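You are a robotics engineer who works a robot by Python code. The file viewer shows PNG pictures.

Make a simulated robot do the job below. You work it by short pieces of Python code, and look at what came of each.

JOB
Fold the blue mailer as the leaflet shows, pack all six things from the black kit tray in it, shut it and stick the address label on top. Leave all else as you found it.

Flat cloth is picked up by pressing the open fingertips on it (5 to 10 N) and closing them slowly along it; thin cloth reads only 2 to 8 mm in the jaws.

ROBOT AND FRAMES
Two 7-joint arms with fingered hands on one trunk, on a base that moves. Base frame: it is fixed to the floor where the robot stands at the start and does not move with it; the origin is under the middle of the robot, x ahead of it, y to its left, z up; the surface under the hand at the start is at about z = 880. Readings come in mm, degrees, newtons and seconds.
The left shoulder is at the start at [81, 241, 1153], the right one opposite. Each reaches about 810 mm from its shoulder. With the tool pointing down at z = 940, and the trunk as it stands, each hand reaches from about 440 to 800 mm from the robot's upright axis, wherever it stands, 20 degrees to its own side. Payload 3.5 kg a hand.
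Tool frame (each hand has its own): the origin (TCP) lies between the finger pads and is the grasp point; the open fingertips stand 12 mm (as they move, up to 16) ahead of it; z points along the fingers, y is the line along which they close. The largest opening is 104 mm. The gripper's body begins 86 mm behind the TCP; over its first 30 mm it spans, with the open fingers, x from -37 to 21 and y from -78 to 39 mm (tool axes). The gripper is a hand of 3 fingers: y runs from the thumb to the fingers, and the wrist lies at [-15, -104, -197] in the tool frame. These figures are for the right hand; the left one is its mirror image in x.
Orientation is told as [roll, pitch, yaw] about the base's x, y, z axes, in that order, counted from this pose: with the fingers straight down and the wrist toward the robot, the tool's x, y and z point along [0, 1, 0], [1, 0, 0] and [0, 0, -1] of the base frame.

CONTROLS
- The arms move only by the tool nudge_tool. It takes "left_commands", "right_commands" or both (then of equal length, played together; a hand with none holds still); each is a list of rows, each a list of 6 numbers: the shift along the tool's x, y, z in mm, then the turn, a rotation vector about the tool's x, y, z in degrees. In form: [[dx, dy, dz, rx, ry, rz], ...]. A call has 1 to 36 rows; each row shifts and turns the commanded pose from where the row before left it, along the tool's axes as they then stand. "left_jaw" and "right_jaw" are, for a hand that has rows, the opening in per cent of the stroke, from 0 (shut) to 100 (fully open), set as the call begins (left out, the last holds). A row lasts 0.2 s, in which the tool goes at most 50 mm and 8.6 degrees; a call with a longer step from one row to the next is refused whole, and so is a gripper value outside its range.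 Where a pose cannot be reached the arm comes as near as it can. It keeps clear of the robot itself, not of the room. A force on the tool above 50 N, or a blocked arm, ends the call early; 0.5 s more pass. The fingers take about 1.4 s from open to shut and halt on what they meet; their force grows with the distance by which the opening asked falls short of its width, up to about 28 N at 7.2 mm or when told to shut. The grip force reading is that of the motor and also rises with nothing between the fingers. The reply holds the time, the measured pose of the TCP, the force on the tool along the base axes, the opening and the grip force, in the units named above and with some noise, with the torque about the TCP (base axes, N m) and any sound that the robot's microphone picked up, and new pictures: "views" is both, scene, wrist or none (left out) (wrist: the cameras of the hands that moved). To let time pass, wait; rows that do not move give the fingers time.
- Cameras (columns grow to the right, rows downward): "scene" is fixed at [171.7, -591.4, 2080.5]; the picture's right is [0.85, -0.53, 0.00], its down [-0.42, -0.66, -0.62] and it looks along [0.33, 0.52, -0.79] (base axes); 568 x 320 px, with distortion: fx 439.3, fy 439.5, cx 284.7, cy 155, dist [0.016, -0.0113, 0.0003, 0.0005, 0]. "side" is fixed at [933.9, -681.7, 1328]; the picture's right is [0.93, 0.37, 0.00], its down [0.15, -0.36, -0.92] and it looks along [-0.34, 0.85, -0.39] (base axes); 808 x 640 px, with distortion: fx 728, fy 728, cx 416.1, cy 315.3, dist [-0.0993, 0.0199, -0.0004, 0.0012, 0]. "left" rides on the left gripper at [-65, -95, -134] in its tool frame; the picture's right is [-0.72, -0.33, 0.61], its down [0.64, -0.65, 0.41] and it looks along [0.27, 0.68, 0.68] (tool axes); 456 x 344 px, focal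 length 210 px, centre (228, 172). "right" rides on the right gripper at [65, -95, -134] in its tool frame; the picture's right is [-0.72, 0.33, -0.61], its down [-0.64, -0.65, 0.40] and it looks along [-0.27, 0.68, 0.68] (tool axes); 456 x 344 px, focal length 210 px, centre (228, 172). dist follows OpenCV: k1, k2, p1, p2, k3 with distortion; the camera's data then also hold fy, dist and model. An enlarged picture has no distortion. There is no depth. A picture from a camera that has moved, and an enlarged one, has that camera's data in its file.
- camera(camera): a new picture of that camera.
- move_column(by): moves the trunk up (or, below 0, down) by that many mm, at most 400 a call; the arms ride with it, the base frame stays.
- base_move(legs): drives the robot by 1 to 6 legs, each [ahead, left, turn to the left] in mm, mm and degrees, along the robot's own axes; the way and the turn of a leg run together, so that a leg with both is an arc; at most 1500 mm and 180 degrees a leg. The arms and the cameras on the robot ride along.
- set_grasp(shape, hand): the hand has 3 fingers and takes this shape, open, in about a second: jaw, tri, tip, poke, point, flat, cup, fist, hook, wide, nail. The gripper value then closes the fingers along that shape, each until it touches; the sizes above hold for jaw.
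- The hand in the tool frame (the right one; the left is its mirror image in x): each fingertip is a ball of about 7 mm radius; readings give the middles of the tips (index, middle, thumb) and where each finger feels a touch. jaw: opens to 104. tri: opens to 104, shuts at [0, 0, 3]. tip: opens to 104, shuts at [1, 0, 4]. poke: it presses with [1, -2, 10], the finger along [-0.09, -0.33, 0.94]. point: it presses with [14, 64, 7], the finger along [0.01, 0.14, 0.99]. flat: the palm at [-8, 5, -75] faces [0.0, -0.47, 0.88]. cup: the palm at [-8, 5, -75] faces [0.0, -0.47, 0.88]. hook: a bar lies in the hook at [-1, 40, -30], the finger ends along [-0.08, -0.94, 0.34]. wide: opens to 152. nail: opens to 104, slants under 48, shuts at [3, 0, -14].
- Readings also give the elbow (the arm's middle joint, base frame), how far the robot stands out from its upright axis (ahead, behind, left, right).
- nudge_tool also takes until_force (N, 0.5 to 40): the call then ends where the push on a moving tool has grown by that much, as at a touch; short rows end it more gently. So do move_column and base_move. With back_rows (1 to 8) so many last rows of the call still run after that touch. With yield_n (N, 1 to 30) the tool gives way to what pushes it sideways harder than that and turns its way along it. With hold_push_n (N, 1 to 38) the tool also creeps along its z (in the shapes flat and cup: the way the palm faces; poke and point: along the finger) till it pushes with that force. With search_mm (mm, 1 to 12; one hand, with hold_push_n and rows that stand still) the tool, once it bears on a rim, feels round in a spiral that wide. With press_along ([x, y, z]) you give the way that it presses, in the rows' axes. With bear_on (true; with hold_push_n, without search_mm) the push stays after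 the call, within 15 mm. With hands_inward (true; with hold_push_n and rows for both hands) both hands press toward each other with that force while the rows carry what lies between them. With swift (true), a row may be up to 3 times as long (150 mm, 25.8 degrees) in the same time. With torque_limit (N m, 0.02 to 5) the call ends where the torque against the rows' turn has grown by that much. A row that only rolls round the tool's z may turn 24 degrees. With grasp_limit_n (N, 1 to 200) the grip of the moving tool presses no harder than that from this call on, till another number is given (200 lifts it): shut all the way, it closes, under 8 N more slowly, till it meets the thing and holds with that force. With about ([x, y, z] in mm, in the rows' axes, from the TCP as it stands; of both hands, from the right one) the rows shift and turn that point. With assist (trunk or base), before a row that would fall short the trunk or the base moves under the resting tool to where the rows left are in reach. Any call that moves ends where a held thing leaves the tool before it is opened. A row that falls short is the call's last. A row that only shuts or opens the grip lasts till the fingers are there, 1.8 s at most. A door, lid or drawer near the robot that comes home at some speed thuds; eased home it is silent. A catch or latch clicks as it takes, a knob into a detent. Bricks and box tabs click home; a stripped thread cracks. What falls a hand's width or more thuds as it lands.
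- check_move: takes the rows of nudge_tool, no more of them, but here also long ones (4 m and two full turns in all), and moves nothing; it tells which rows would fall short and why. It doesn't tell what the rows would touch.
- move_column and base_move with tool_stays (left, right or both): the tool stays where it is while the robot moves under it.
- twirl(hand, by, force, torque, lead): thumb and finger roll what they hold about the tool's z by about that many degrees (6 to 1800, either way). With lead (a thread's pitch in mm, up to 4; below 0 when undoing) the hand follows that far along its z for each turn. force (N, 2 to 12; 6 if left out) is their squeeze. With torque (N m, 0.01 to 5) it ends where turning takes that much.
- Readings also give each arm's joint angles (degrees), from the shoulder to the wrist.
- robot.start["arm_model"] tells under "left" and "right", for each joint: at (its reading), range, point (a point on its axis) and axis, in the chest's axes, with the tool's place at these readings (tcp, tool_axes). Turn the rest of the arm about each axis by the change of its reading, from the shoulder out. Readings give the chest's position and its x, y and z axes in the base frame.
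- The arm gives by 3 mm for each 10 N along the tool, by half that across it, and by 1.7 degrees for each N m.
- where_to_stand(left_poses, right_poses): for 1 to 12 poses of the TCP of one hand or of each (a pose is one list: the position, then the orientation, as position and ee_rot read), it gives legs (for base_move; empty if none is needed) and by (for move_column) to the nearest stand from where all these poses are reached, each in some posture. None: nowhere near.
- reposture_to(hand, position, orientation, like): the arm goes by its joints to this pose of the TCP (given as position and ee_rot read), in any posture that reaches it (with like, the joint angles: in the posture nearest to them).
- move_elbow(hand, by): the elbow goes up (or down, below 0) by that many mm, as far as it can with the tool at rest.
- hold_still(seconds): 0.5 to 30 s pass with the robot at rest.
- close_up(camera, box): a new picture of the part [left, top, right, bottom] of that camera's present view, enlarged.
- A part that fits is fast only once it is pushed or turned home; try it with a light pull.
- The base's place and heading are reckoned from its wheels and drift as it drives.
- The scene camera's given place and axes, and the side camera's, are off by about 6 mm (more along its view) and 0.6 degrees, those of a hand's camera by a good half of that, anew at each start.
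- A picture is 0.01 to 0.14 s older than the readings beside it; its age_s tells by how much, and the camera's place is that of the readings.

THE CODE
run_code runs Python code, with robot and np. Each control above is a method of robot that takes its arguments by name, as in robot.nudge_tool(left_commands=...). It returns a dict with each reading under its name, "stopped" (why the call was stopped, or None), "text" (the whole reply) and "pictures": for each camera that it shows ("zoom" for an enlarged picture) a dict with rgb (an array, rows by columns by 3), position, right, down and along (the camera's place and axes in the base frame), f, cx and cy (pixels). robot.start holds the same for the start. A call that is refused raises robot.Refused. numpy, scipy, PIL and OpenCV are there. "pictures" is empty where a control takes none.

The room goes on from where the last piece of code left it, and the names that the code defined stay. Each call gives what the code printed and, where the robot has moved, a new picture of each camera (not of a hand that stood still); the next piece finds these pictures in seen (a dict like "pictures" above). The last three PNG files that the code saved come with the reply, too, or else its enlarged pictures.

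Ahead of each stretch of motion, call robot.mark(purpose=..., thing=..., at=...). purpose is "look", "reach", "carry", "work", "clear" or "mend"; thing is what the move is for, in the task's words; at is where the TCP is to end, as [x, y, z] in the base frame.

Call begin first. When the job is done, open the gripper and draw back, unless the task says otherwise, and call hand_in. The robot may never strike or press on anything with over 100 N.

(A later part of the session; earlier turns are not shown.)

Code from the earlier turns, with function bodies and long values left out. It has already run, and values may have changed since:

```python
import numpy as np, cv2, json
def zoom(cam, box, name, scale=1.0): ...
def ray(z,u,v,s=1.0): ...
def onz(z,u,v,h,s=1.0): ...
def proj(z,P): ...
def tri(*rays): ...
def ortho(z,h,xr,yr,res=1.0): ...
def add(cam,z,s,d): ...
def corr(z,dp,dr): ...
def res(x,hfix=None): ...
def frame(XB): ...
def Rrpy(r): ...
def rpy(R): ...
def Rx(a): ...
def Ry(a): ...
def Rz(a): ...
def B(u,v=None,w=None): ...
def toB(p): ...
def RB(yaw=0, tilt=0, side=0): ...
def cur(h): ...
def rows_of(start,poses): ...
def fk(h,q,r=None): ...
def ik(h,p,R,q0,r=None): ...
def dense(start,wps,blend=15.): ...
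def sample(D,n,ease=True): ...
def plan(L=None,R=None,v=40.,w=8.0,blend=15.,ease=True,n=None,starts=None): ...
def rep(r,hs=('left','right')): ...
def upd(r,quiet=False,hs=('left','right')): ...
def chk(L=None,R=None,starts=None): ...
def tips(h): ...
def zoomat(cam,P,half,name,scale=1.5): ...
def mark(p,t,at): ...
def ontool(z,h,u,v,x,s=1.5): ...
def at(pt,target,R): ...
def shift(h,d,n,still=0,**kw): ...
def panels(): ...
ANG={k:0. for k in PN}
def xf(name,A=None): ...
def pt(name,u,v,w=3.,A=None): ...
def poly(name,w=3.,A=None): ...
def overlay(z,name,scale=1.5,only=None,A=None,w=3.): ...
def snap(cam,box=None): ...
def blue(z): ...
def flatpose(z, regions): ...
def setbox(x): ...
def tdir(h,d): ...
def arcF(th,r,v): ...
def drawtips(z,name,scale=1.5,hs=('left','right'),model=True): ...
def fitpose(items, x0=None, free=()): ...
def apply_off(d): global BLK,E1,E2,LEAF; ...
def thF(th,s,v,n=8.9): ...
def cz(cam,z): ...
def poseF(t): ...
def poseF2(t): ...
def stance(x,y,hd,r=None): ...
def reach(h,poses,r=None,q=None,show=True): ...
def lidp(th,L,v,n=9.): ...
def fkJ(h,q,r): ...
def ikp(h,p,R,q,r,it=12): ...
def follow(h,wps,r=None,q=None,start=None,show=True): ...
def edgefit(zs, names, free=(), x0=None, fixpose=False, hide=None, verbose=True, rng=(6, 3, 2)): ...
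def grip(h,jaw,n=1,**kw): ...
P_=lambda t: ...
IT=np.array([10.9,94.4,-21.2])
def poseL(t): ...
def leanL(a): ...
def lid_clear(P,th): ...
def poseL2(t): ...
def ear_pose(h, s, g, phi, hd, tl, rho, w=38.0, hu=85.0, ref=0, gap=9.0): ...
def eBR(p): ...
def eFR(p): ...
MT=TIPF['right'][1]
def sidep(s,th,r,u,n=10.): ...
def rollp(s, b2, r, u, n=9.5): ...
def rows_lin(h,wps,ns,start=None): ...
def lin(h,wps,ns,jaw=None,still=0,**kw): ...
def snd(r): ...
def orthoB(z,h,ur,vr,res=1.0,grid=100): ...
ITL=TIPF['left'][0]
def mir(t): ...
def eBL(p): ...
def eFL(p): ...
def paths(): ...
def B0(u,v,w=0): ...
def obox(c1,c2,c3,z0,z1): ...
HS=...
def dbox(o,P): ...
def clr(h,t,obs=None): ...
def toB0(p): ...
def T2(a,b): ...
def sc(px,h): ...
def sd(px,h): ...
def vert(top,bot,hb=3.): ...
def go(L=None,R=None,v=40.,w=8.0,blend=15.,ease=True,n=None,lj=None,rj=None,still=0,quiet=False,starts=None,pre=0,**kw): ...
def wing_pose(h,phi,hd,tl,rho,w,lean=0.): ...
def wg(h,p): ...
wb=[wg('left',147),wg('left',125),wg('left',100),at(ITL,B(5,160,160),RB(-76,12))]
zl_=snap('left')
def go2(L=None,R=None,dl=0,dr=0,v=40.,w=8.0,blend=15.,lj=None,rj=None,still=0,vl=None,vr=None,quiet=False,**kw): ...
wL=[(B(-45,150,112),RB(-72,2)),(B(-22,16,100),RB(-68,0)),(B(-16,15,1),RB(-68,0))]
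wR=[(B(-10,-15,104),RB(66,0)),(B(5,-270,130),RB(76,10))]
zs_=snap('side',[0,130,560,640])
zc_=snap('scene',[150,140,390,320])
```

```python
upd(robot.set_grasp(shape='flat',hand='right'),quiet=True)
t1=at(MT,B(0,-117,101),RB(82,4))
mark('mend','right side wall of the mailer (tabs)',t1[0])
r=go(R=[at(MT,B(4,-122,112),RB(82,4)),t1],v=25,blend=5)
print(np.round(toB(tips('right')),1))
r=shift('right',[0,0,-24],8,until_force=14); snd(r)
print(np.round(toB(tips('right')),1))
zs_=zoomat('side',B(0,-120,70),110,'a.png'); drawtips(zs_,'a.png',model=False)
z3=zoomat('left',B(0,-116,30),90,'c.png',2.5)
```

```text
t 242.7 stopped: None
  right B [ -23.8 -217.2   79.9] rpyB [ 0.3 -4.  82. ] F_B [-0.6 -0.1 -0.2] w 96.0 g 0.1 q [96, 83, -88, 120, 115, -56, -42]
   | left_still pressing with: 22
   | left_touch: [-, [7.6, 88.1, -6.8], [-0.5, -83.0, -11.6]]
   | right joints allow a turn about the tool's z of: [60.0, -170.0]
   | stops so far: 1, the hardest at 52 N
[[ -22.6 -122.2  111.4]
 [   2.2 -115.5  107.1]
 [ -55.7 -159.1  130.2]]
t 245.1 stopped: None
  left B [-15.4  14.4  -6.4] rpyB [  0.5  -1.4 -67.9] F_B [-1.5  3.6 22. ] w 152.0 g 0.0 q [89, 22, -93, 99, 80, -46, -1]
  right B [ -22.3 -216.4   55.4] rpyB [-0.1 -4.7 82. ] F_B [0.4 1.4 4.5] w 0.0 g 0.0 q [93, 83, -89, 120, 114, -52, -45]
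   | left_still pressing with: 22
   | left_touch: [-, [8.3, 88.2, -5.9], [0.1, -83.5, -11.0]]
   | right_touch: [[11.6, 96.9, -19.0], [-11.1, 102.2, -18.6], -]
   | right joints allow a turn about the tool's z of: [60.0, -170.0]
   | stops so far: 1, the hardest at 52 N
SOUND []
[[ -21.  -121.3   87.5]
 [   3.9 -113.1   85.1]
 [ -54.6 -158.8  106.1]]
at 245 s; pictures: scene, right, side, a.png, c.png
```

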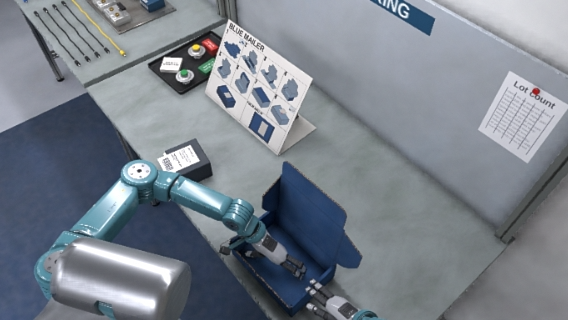

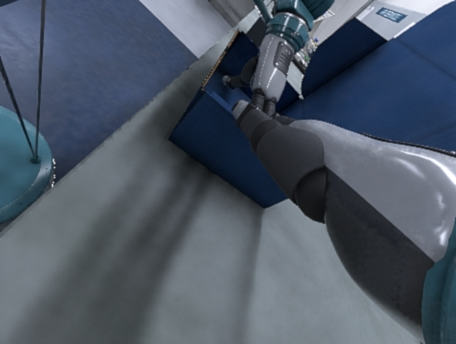

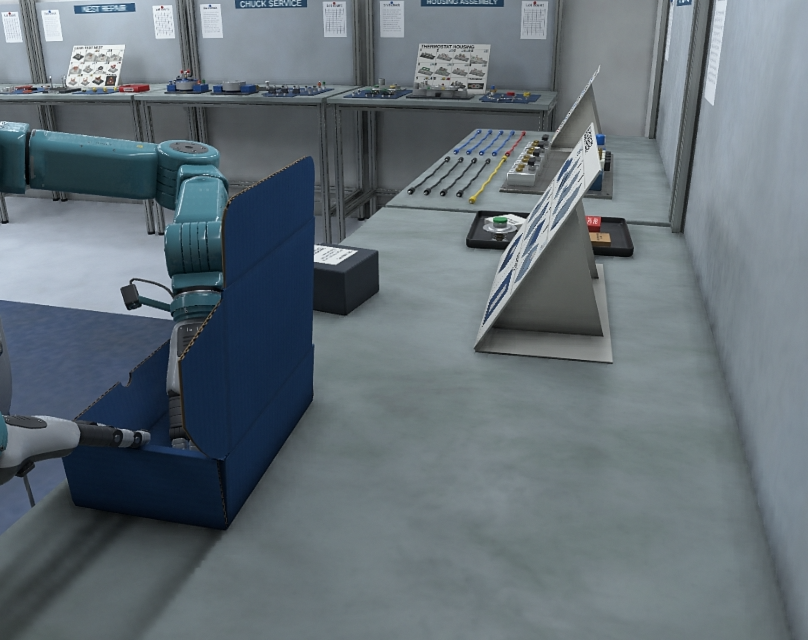

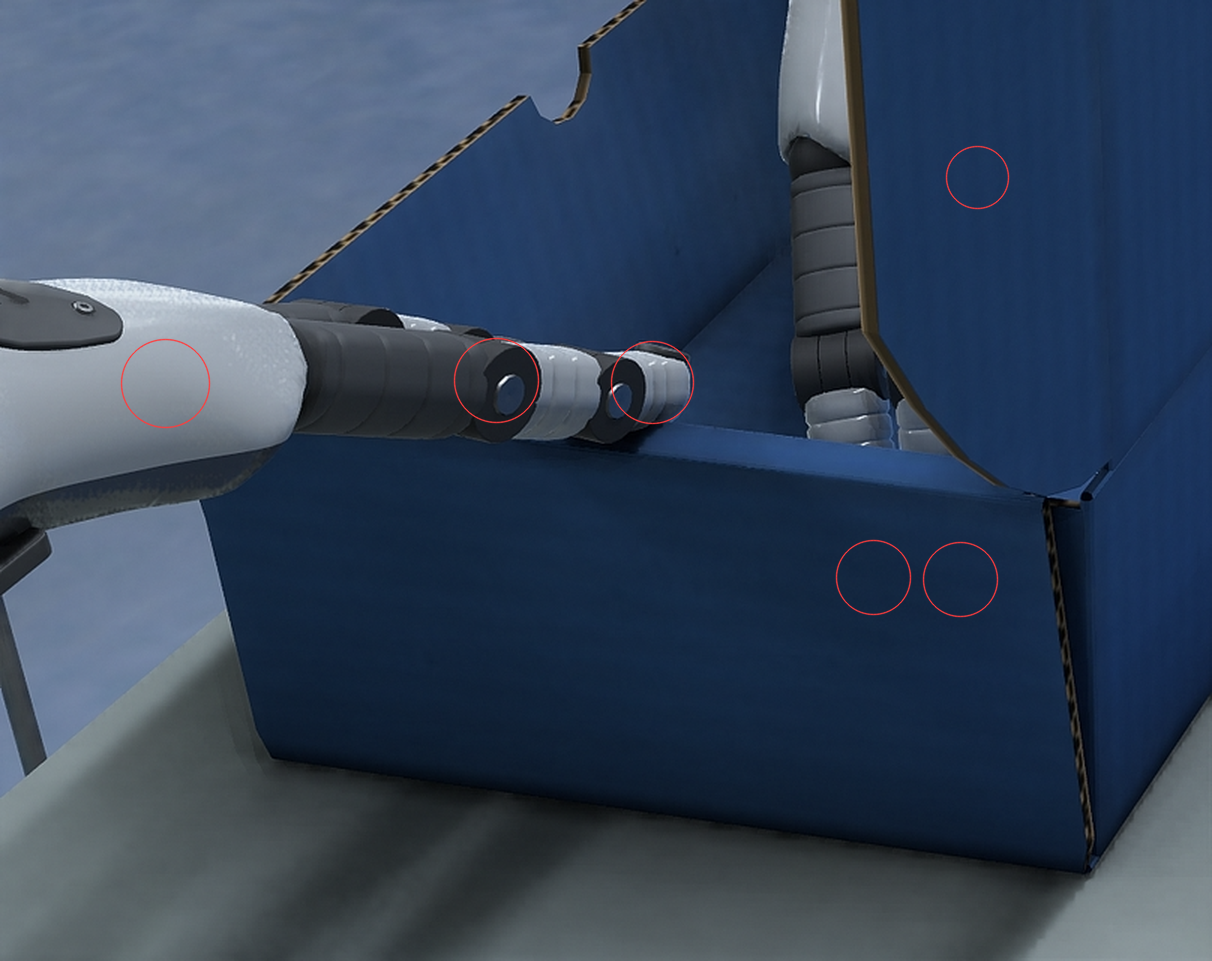

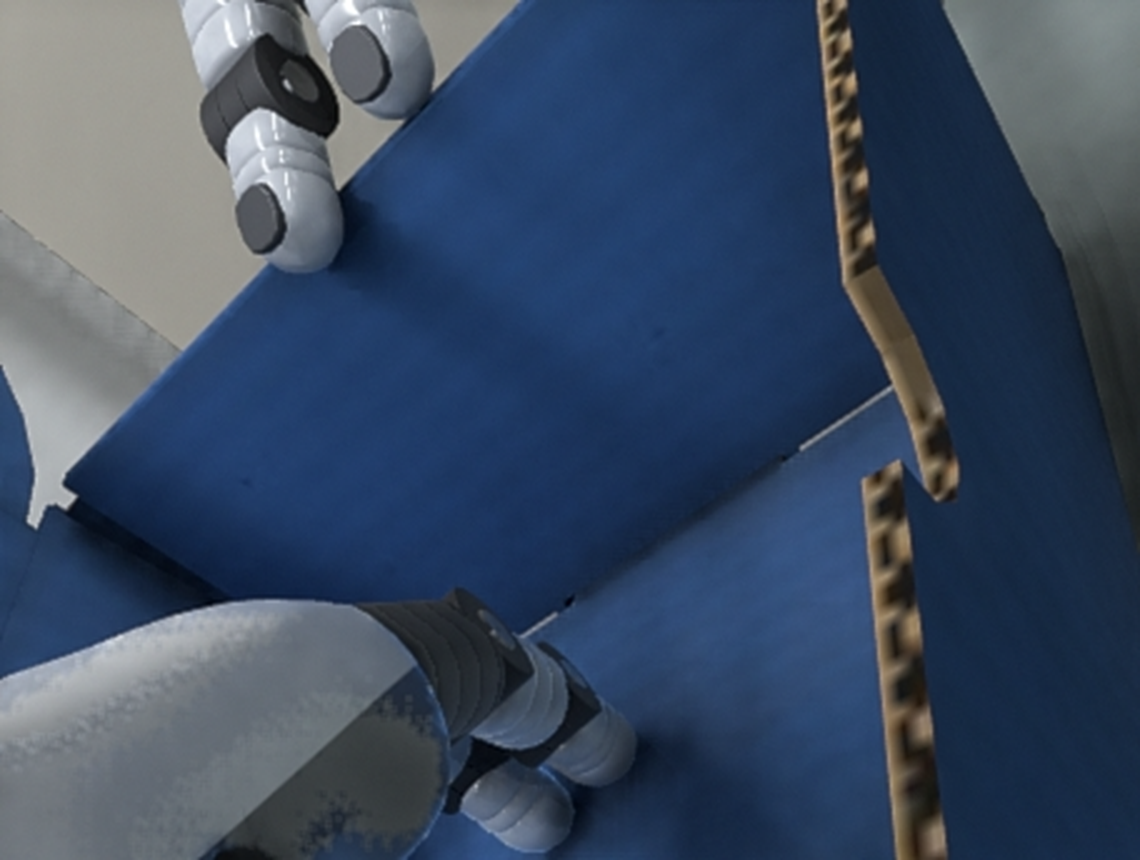

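```python
t1=at(MT,B(2,-117,67),RB(82,-4))
r=lin('right',[t1],[6],until_force=16,still=1); snd(r)
print(np.round(toB(tips('right')),1))
zs_=zoomat('side',B(0,-120,70),110,'a.png'); drawtips(zs_,'a.png',model=False)
z3=zoomat('left',B(0,-116,30),90,'c.png',2.5)
```

```text
t 247.0 stopped: None
  right B [ -21.8 -217.6   62.4] rpyB [-0.3  2.2 82. ] F_B [-0.5 -0.6 12.4] w 0.0 g 0.0 q [97, 79, -90, 120, 108, -58, -36]
   | left_still pressing with: 22
   | left_touch: [-, [8.2, 87.1, -7.3], [-0.2, -84.6, -10.7]]
   | right_touch: [[11.9, 98.6, -22.9], [-10.6, 102.6, -21.8], -]
   | right joints allow a turn about the tool's z of: [60.0, -170.0]
   | heard: click, click
   | stops so far: 1, the hardest at 52 N
SOUND ['heard: click, click']
[[ -19.6 -117.2   85.7]
 [   3.8 -110.8   81.4]
 [ -53.5 -154.4  106.3]]
at 247 s; pictures: scene, right, side, a.png, c.png
```

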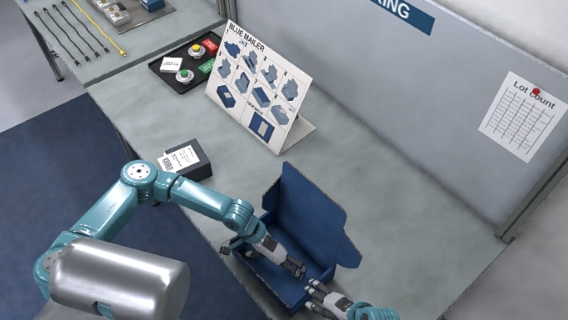

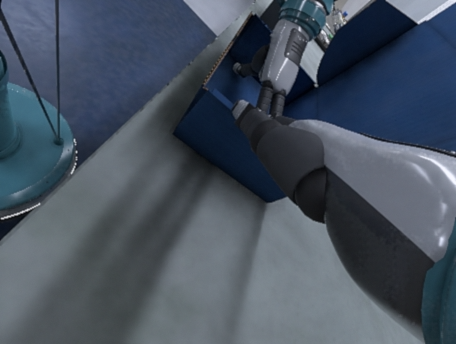

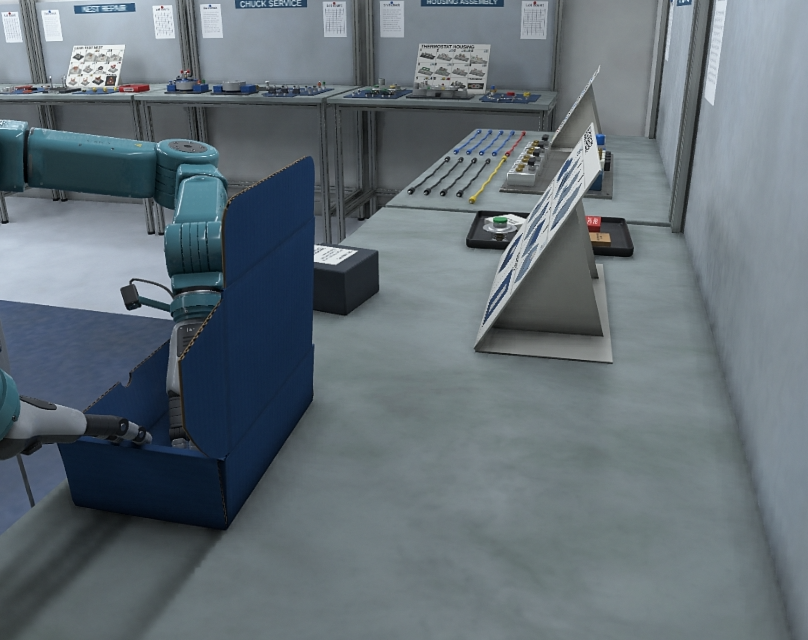

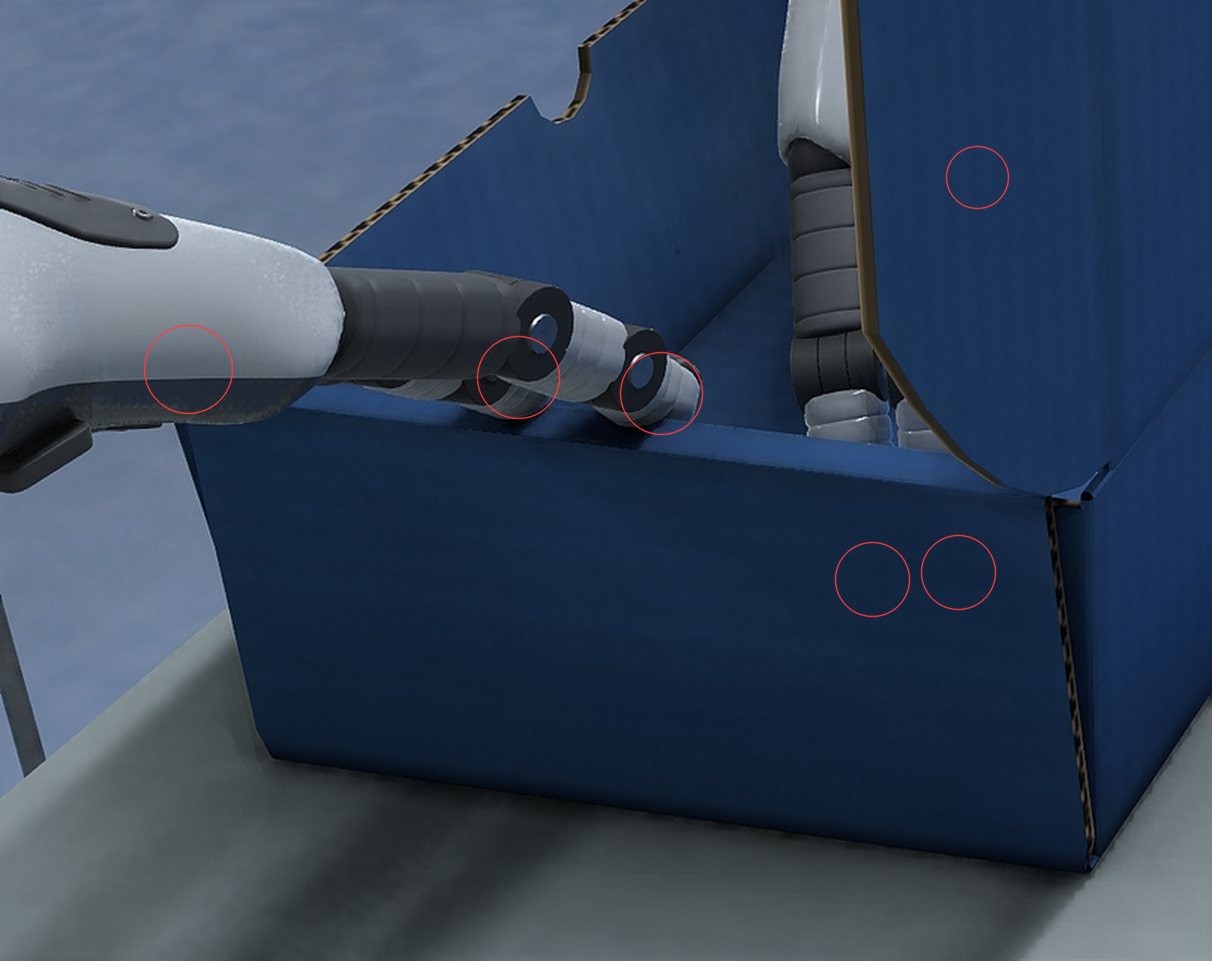

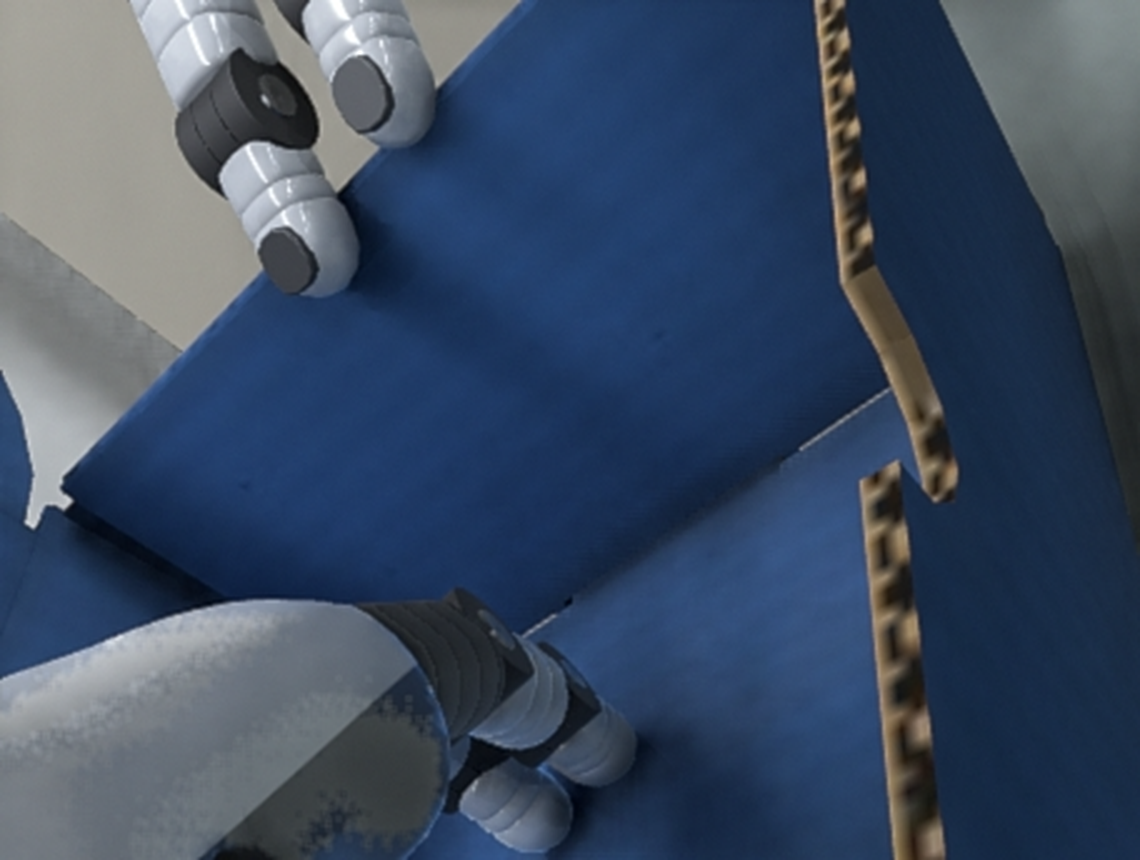

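```python
wW=[at(IT,B(-15,-135,112),RB(80,4)),at(IT,B(55,-214,136),RB(75,12)),at(IT,B(112,-210,138),RB(74,14)),at(IT,B(108,-168,136),RB(74,14))]
wS=[wg('right',p) for p in list(range(0,141,10))+[146]]
follow('right',wW+wS[::5])
mark('reach','blue mailer, right wing of the lid',wW[-1][0])
r=go(R=wW,v=32,blend=8,starts={'right':t1})
print(np.round(toB(wW[-1][0]),1))
mark('work','blue mailer, right wing of the lid',wS[-1][0])
r=go(R=wS,v=18,blend=3,still=1)
ANG['wR']=138
zs_=snap('side',[0,130,560,640]); drawtips(zs_,'a.png')
zc_=snap('scene',[250,170,410,290]); drawtips(zc_,'b.png',2)
drawtips(snap('left'),'c.png',2.5)
```

```text
right [97, 84, -88, 119, 115, -57, -42] err 0.0 margin 25 elbowB [-240. -527.  277.]
   right [94, 85, -86, 98, 132, -61, -64] err 0.0 margin 31 elbowB [-246. -530.  275.]
   right [92, 76, -84, 84, 134, -63, -67] err 0.0 margin 30 elbowB [-200. -508.  268.]
   right [92, 74, -85, 90, 131, -57, -61] err 0.0 margin 33 elbowB [-193. -503.  268.]
   right [92, 75, -84, 93, 130, -56, -60] err 0.0 margin 34 elbowB [-199. -507.  268.]
   right [91, 83, -84, 107, 128, -53, -56] err 0.0 margin 35 elbowB [-234. -525.  272.]
   right [94, 81, -83, 112, 125, -52, -49] err 0.0 margin 32 elbowB [-226. -521.  274.]
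   right [95, 76, -84, 114, 119, -48, -40] err 0.0 margin 30 elbowB [-200. -508.  273.]
t 249.7 stopped: None
  right B [  95.9 -256.1   90.2] rpyB [  0.1 -13.2  73.8] F_B [ 1.2 -0.1 -0.3] w 95.8 g 0.1 q [96, 74, -89, 90, 131, -56, -60]
   | left_still pressing with: 22
   | left_touch: [-, [8.0, 86.9, -5.8], [-0.9, -83.9, -11.1]]
   | right joints allow a turn about the tool's z of: [200.0, -130.0]
   | stops so far: 1, the hardest at 52 N
[  94.6 -254.1   92.6]
t 252.3 stopped: None
  right B [  18.  -167.2  114.7] rpyB [ -0.1 -14.   78.1] F_B [-0.9 -0.5  0.6] w 95.8 g 0.0 q [100, 76, -90, 115, 121, -47, -40]
   | left_still pressing with: 22
   | left_touch: [-, [7.3, 87.2, -5.7], [0.3, -83.7, -11.4]]
   | right_touch: [-, [-13.5, 117.3, -22.2], -]
   | right joints allow a turn about the tool's z of: [170.0, -160.0]
   | stops so far: 1, the hardest at 52 N
at 252 s; pictures: scene, right, side, a.png, b.png, c.png
```

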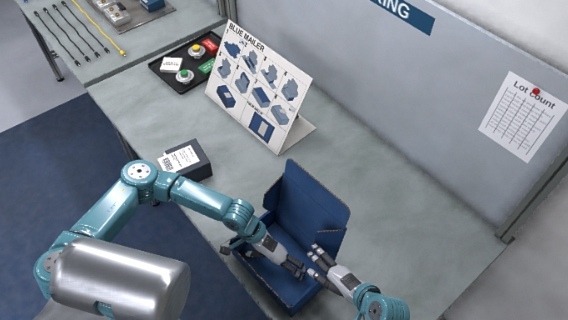

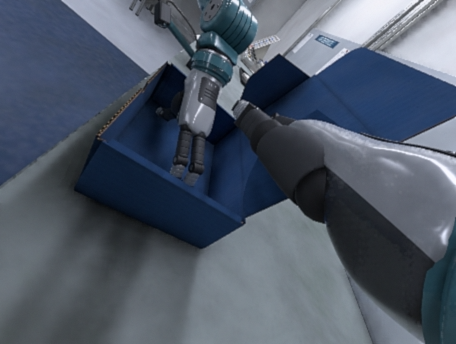

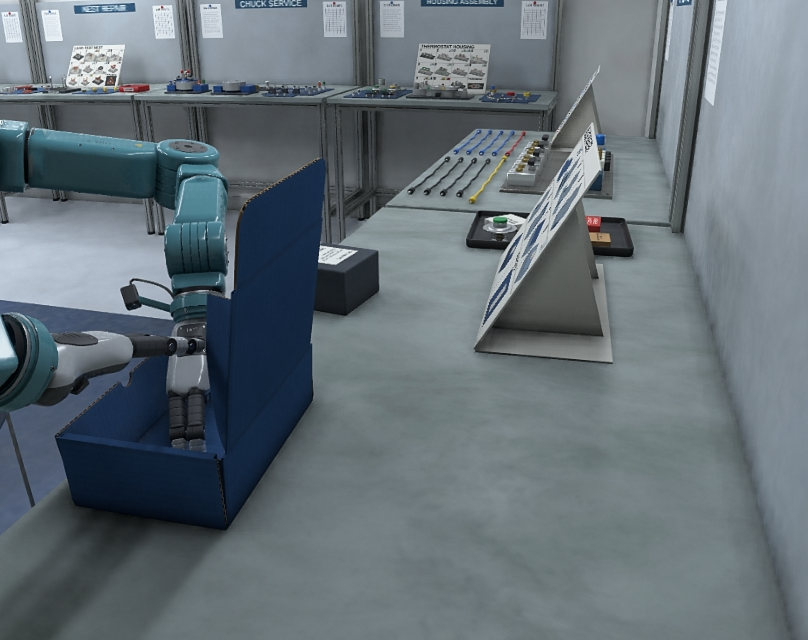

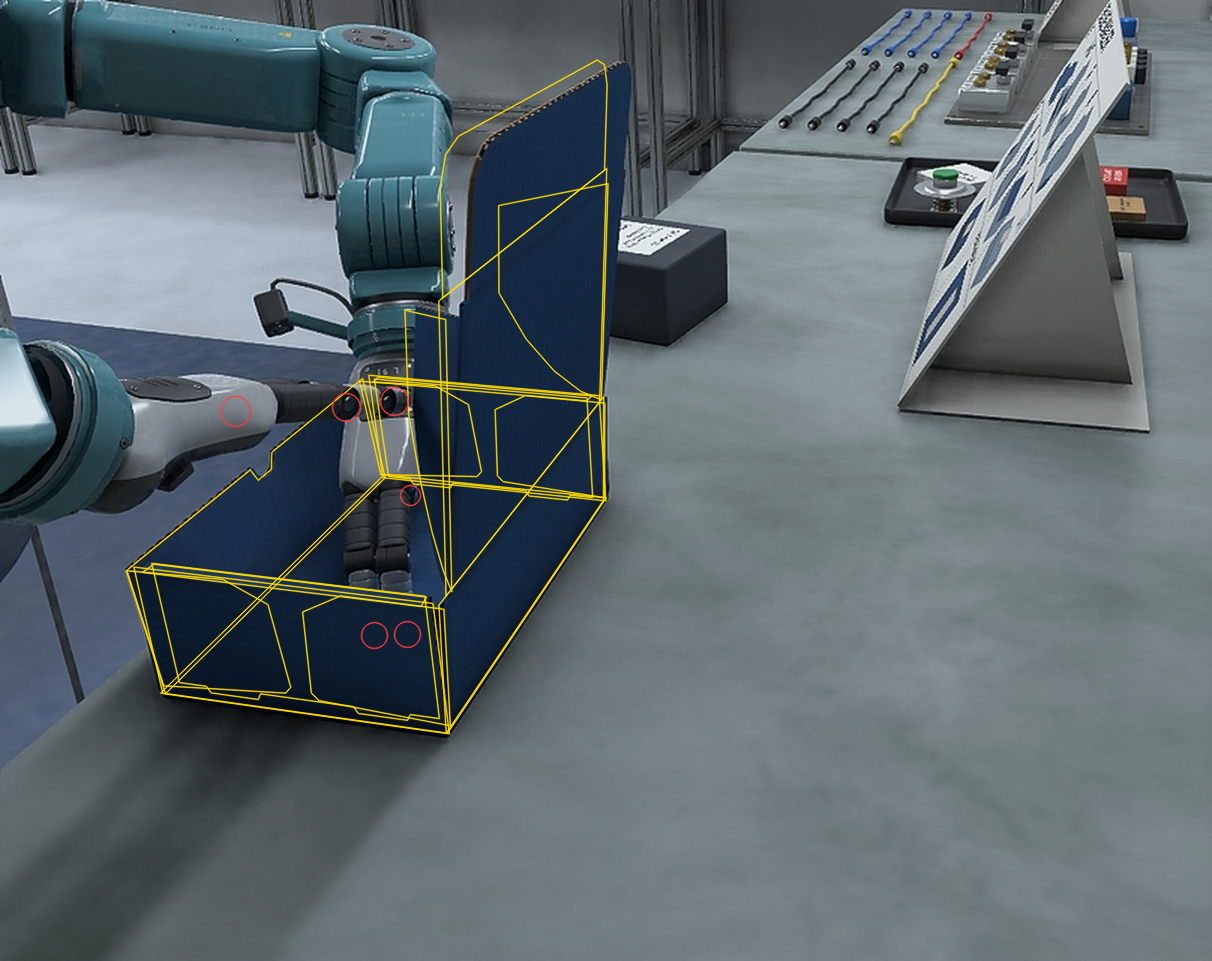

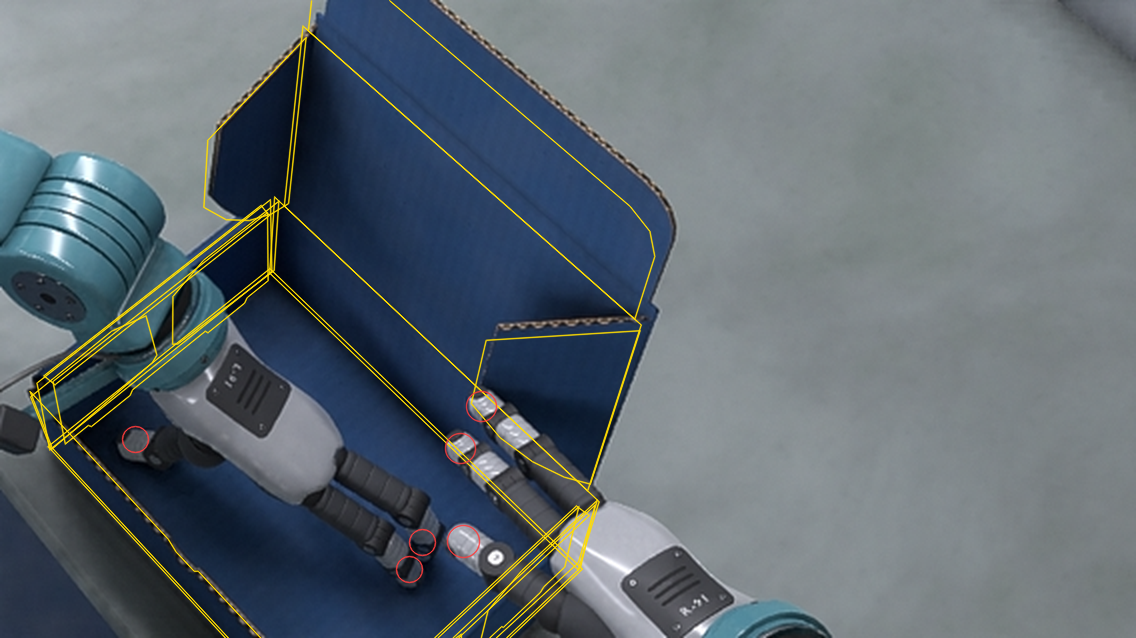

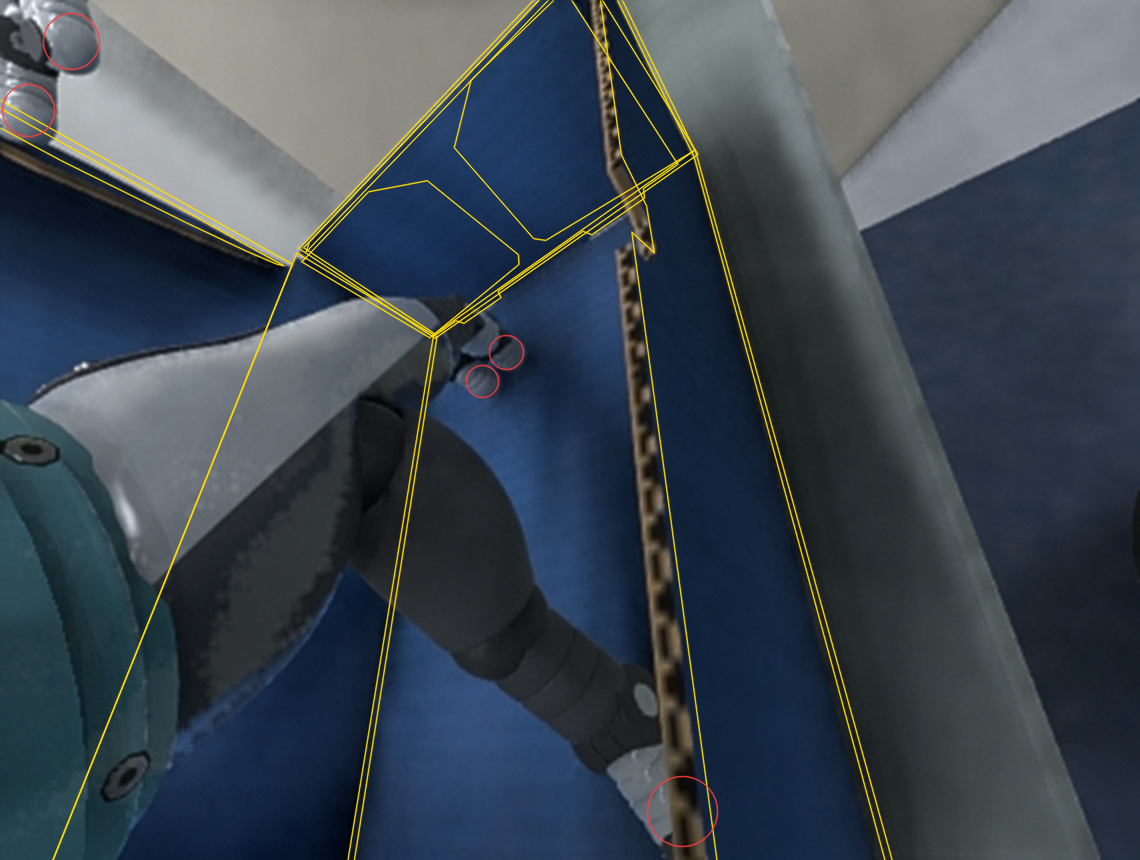

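```python
def tuckp(lam,phi,tilt,v=-60,r=42.,H=(87.3,80.4),yaw=0):
    l=np.radians(lam); t=np.radians(phi-lam)
    P=np.array([H[0]+158.5*np.sin(l)-r*np.sin(t),v,H[1]+158.5*np.cos(l)+r*np.cos(t)])
    return at((0,0,3),B(P),RB(yaw,tilt))
def sph(h,t): return t[0]+(HS[:,:3]*([-1,1,1] if h=='left' else 1))@t[1].T
def hh(tl,tr):
    a=sph('left',tl); b=sph('right',tr); D=np.linalg.norm(a[:,None]-b[None],axis=2)-HS[:,3][:,None]-HS[:,3][None]; i=np.unravel_index(D.argmin(),D.shape); return int(D.min()),i
w1=[wg('right',125),wg('right',100),at(IT,B(0,-170,170),RB(74,12))]
t0=tuckp(5,0,12)
w2=[(B(10,-200,290),RB(35,12)),(t0[0]+[0,0,52],t0[1]),t0]
w3=[tuckp(*a) for a in [(1,8,32),(-2,20,48),(2,33,55),(8,46,59),(16,63,62),(24,80,65),(33,101,67),(42,122,69)]]
q,e=follow('right',w1[2:]+w2+w3)
for t in w2+w3: print(np.round(toB(t[0])),hh(cur('left'),t),np.round(toB(sph('right',t))[[1,4]]).tolist())
```

```text
right [101, 92, -87, 118, 125, -57, -47] err 0.0 margin 26 elbowB [-279. -541.  280.]
   right [120, 76, -71, 126, 93, -75, 31] err 0.0 margin 17 elbowB [-209. -511.  322.]
   right [132, 32, -88, 98, 72, -93, 74] err 0.0 margin 20 elbowB [-102. -335.  424.]
   right [128, 34, -91, 105, 68, -90, 80] err 0.0 margin 23 elbowB [ -95. -345.  405.]
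   right [132, 35, -100, 125, 49, -93, 99] err 0.0 margin 19 elbowB [-106. -354.  417.]
   right [138, 30, -114, 136, 34, -101, 117] err 0.0 margin 8 elbowB [-111. -330.  441.]
   right [139, 26, -122, 137, 26, -105, 123] err 0.0 margin 7 elbowB [-110. -312.  447.]
   right [138, 24, -126, 136, 20, -107, 126] err 0.0 margin 8 elbowB [-104. -303.  442.]
   right [134, 24, -129, 133, 13, -107, 126] err 0.0 margin 8 elbowB [ -94. -301.  426.]
   right [129, 24, -129, 129, 5, -108, 124] err 0.0 margin 7 elbowB [ -81. -302.  400.]
   right [121, 26, -128, 125, -4, -108, 122] err 0.0 margin 7 elbowB [ -69. -307.  366.]
   right [113, 27, -126, 119, -12, -106, 119] err 0.0 margin 9 elbowB [ -61. -312.  329.]
[  10. -200.  290.] (287, (np.int64(0), np.int64(3))) [[-98.0, -294.0, 461.0], [-126.0, -216.0, 401.0]]
[104. -60. 335.] (211, (np.int64(1), np.int64(4))) [[-39.0, -75.0, 506.0], [-17.0, 5.0, 446.0]]
[104. -60. 283.] (165, (np.int64(1), np.int64(4))) [[-39.0, -75.0, 454.0], [-17.0, 5.0, 394.0]]
[ 83. -60. 283.] (124, (np.int64(1), np.int64(4))) [[-109.0, -75.0, 395.0], [-68.0, 5.0, 346.0]]
[ 64. -60. 280.] (96, (np.int64(1), np.int64(4))) [[-152.0, -75.0, 334.0], [-99.0, 5.0, 299.0]]
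[ 69. -60. 277.] (81, (np.int64(1), np.int64(4))) [[-152.0, -75.0, 304.0], [-96.0, 5.0, 276.0]]
[ 81. -60. 272.] (68, (np.int64(1), np.int64(4))) [[-141.0, -75.0, 284.0], [-83.0, 5.0, 260.0]]
[ 98. -60. 263.] (56, (np.int64(1), np.int64(4))) [[-125.0, -75.0, 263.0], [-65.0, 5.0, 242.0]]
[114. -60. 250.] (47, (np.int64(1), np.int64(4))) [[-108.0, -75.0, 239.0], [-47.0, 5.0, 220.0]]
[132. -60. 230.] (29, (np.int64(0), np.int64(4))) [[-90.0, -75.0, 211.0], [-29.0, 5.0, 195.0]]
[149. -60. 207.] (12, (np.int64(0), np.int64(4))) [[-72.0, -75.0, 180.0], [-10.0, 5.0, 166.0]]
at 252 s; pictures: none, as the robot has not moved
```

```python
mark('clear','blue mailer, right wing of the lid',w1[-1][0])
go(R=w1,v=26,blend=4,quiet=True)
upd(robot.set_grasp(shape='jaw',hand='right'),quiet=True)
t0=tuckp(6,0,12,v=-68)
w2=[(B(10,-195,320),RB(35,12)),(t0[0]+[0,0,60],t0[1])]
mark('reach','blue mailer, tuck flap',t0[0])
r=go(R=w2,v=42,w=8.4,blend=30,rj=38)
ANG['wR']=93
zs_=snap('side',[0,60,600,640]); drawtips(zs_,'a.png')
zc_=snap('scene',[220,130,420,280]); drawtips(zc_,'b.png',2)
drawtips(snap('right'),'c.png',2.5)
```

```text
t 257.7 stopped: None
  right B [108.4 -66.6 340. ] rpyB [ -0.1 -11.8   0.2] F_B [0.4 0.2 0.2] w 39.7 g 0.0 q [130, 32, -85, 96, 71, -95, 71]
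   | left_still pressing with: 22
   | left_touch: [-, [9.2, 86.9, -6.0], [-0.2, -83.7, -9.6]]
   | right joints allow a turn about the tool's z of: [90.0, -130.0]
   | stops so far: 1, the hardest at 52 N
at 258 s; pictures: scene, right, side, a.png, b.png, c.png
```

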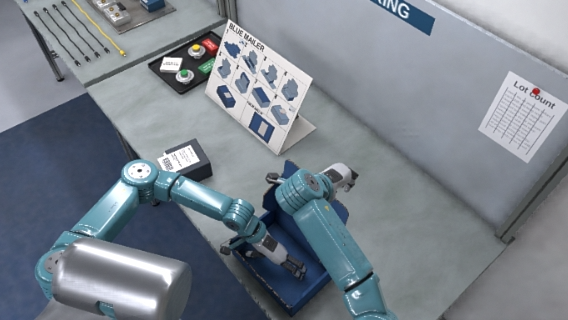

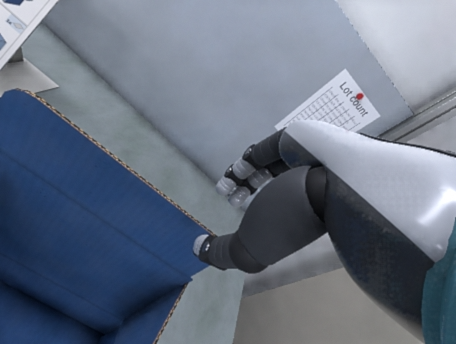

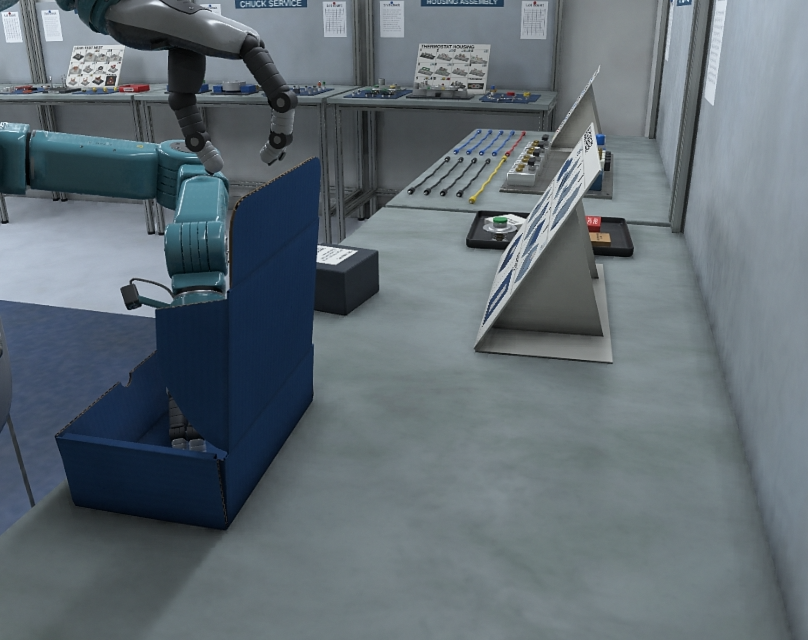

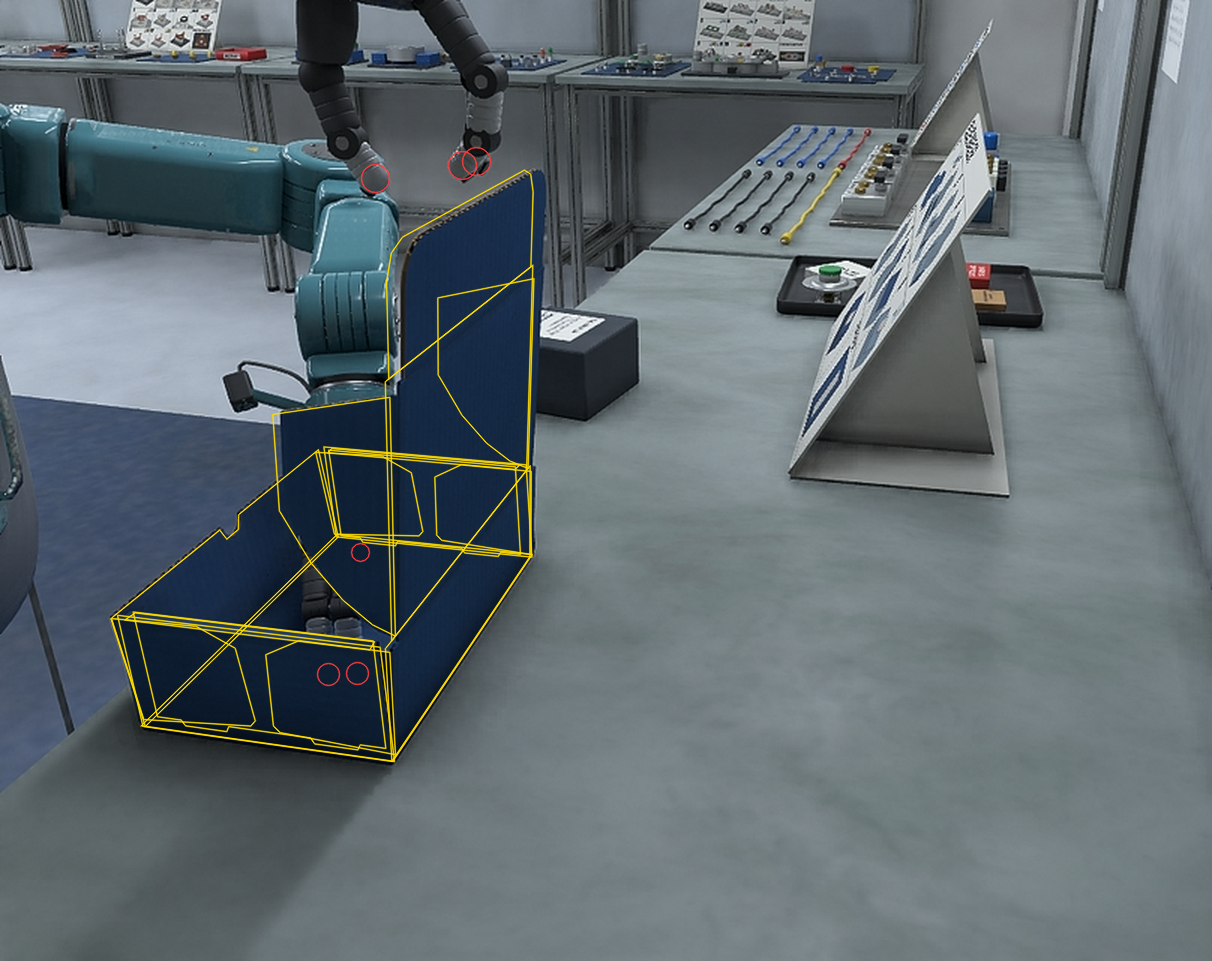

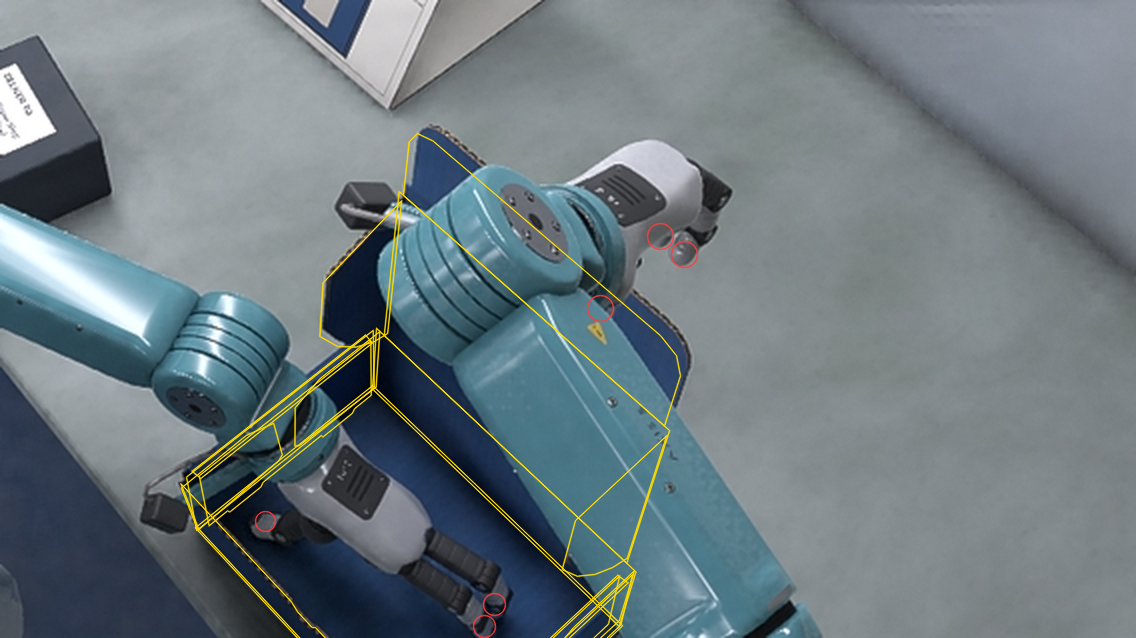

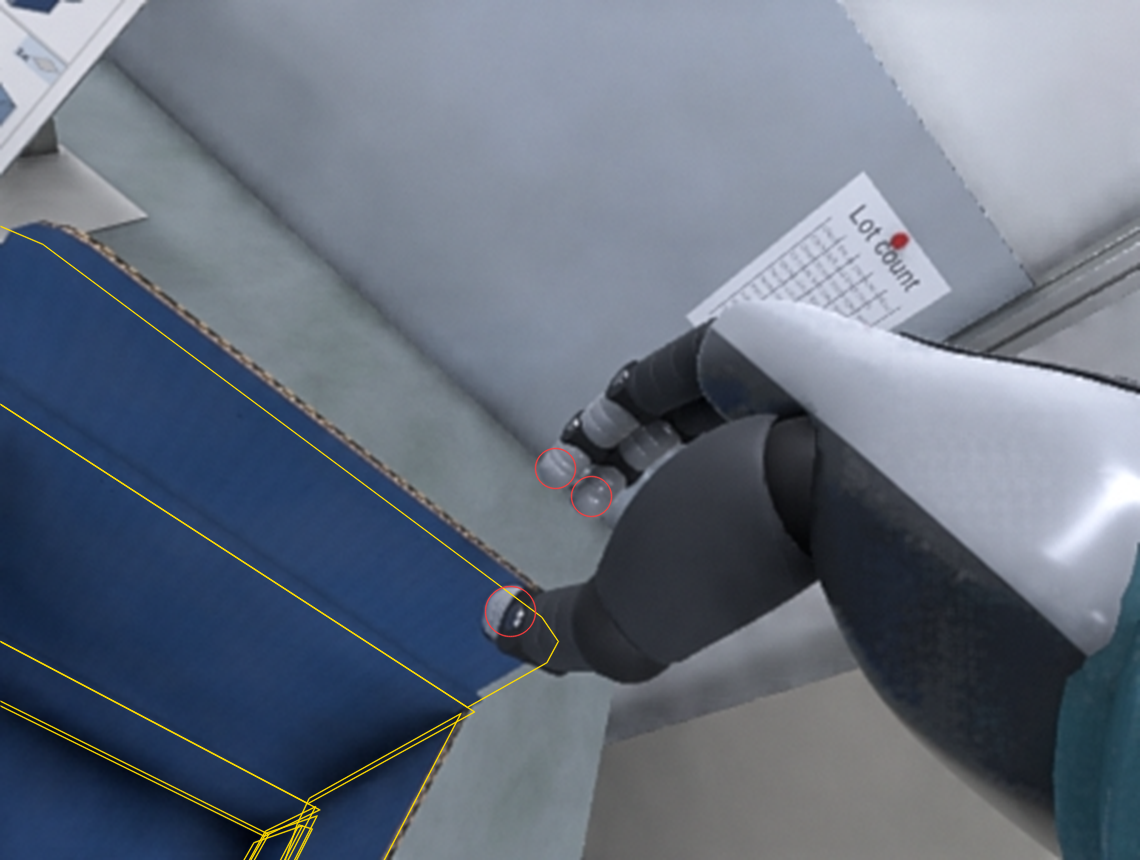

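```python
ANG['lid']=-3.3
t0=tuckp(6.5,0,10,v=-68)
r=go(R=[t0],v=26,rj=28,quiet=True)
r=grip('right',0,grasp_limit_n=200)
w3=[tuckp(*a,v=-68) for a in [(2,6,28),(-1,18,46),(2,32,54),(8,46,58)]]
mark('work','blue mailer, tuck flap',tuckp(42,122,66,v=-68)[0])
r=go(R=w3,v=12,w=5,blend=3,still=1)
print(r['right_fingertips'])
ANG['lid']=-4.5; ANG['tuck']=46
zs_=snap('side',[0,60,600,640]); drawtips(zs_,'a.png')
drawtips(snap('right'),'c.png',2.5)
```

```text
t 260.8 stopped: None
  right B [108.7 -68.3 282.3] rpyB [ 0.1 -9.8  0.1] F_B [-0.8 -0.   0.2] w 0.0 g 28.1 q [125, 35, -88, 103, 69, -92, 76]
   | left_mean force: [-1.83, 1.26, 20.78]
   | left_still pressing with: 22
   | left_touch: [-, [8.8, 86.8, -7.6], [-0.4, -83.8, -10.9]]
   | right_mean force: [-0.29, 0.0, 0.0]
   | right_touch: [[6.2, 1.7, 2.9], [-12.0, 1.6, 2.0], [-0.2, -3.3, 3.3]]
   | right joints allow a turn about the tool's z of: [100.0, -140.0]
   | stops so far: 1, the hardest at 52 N
[[6.4, 4.0, 3.9], [-12.4, 5.5, 3.0], [-0.1, -6.5, 1.5]]
t 263.5 stopped: None
  right B [ 79.9 -67.5 275.4] rpyB [ -0.2 -57.9  -0. ] F_B [-2.1  4.4  1.4] w 0.0 g 28.3 q [125, 34, -109, 137, 12, -110, 107]
   | left_still pressing with: 22
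   | left_touch: [-, [7.5, 87.2, -6.1], [0.4, -83.4, -10.7]]
   | right_touch: [[6.1, 0.7, 2.0], [-11.3, 0.8, 0.6], [-0.2, -2.9, 3.9]]
   | right joints allow a turn about the tool's z of: [40.0, -90.0]
   | stops so far: 1, the hardest at 52 N
[[5.8, 5.1, 3.7], [-12.4, 5.5, 3.0], [-0.1, -6.5, 1.5]]
at 264 s; pictures: scene, right, side, a.png, c.png
```

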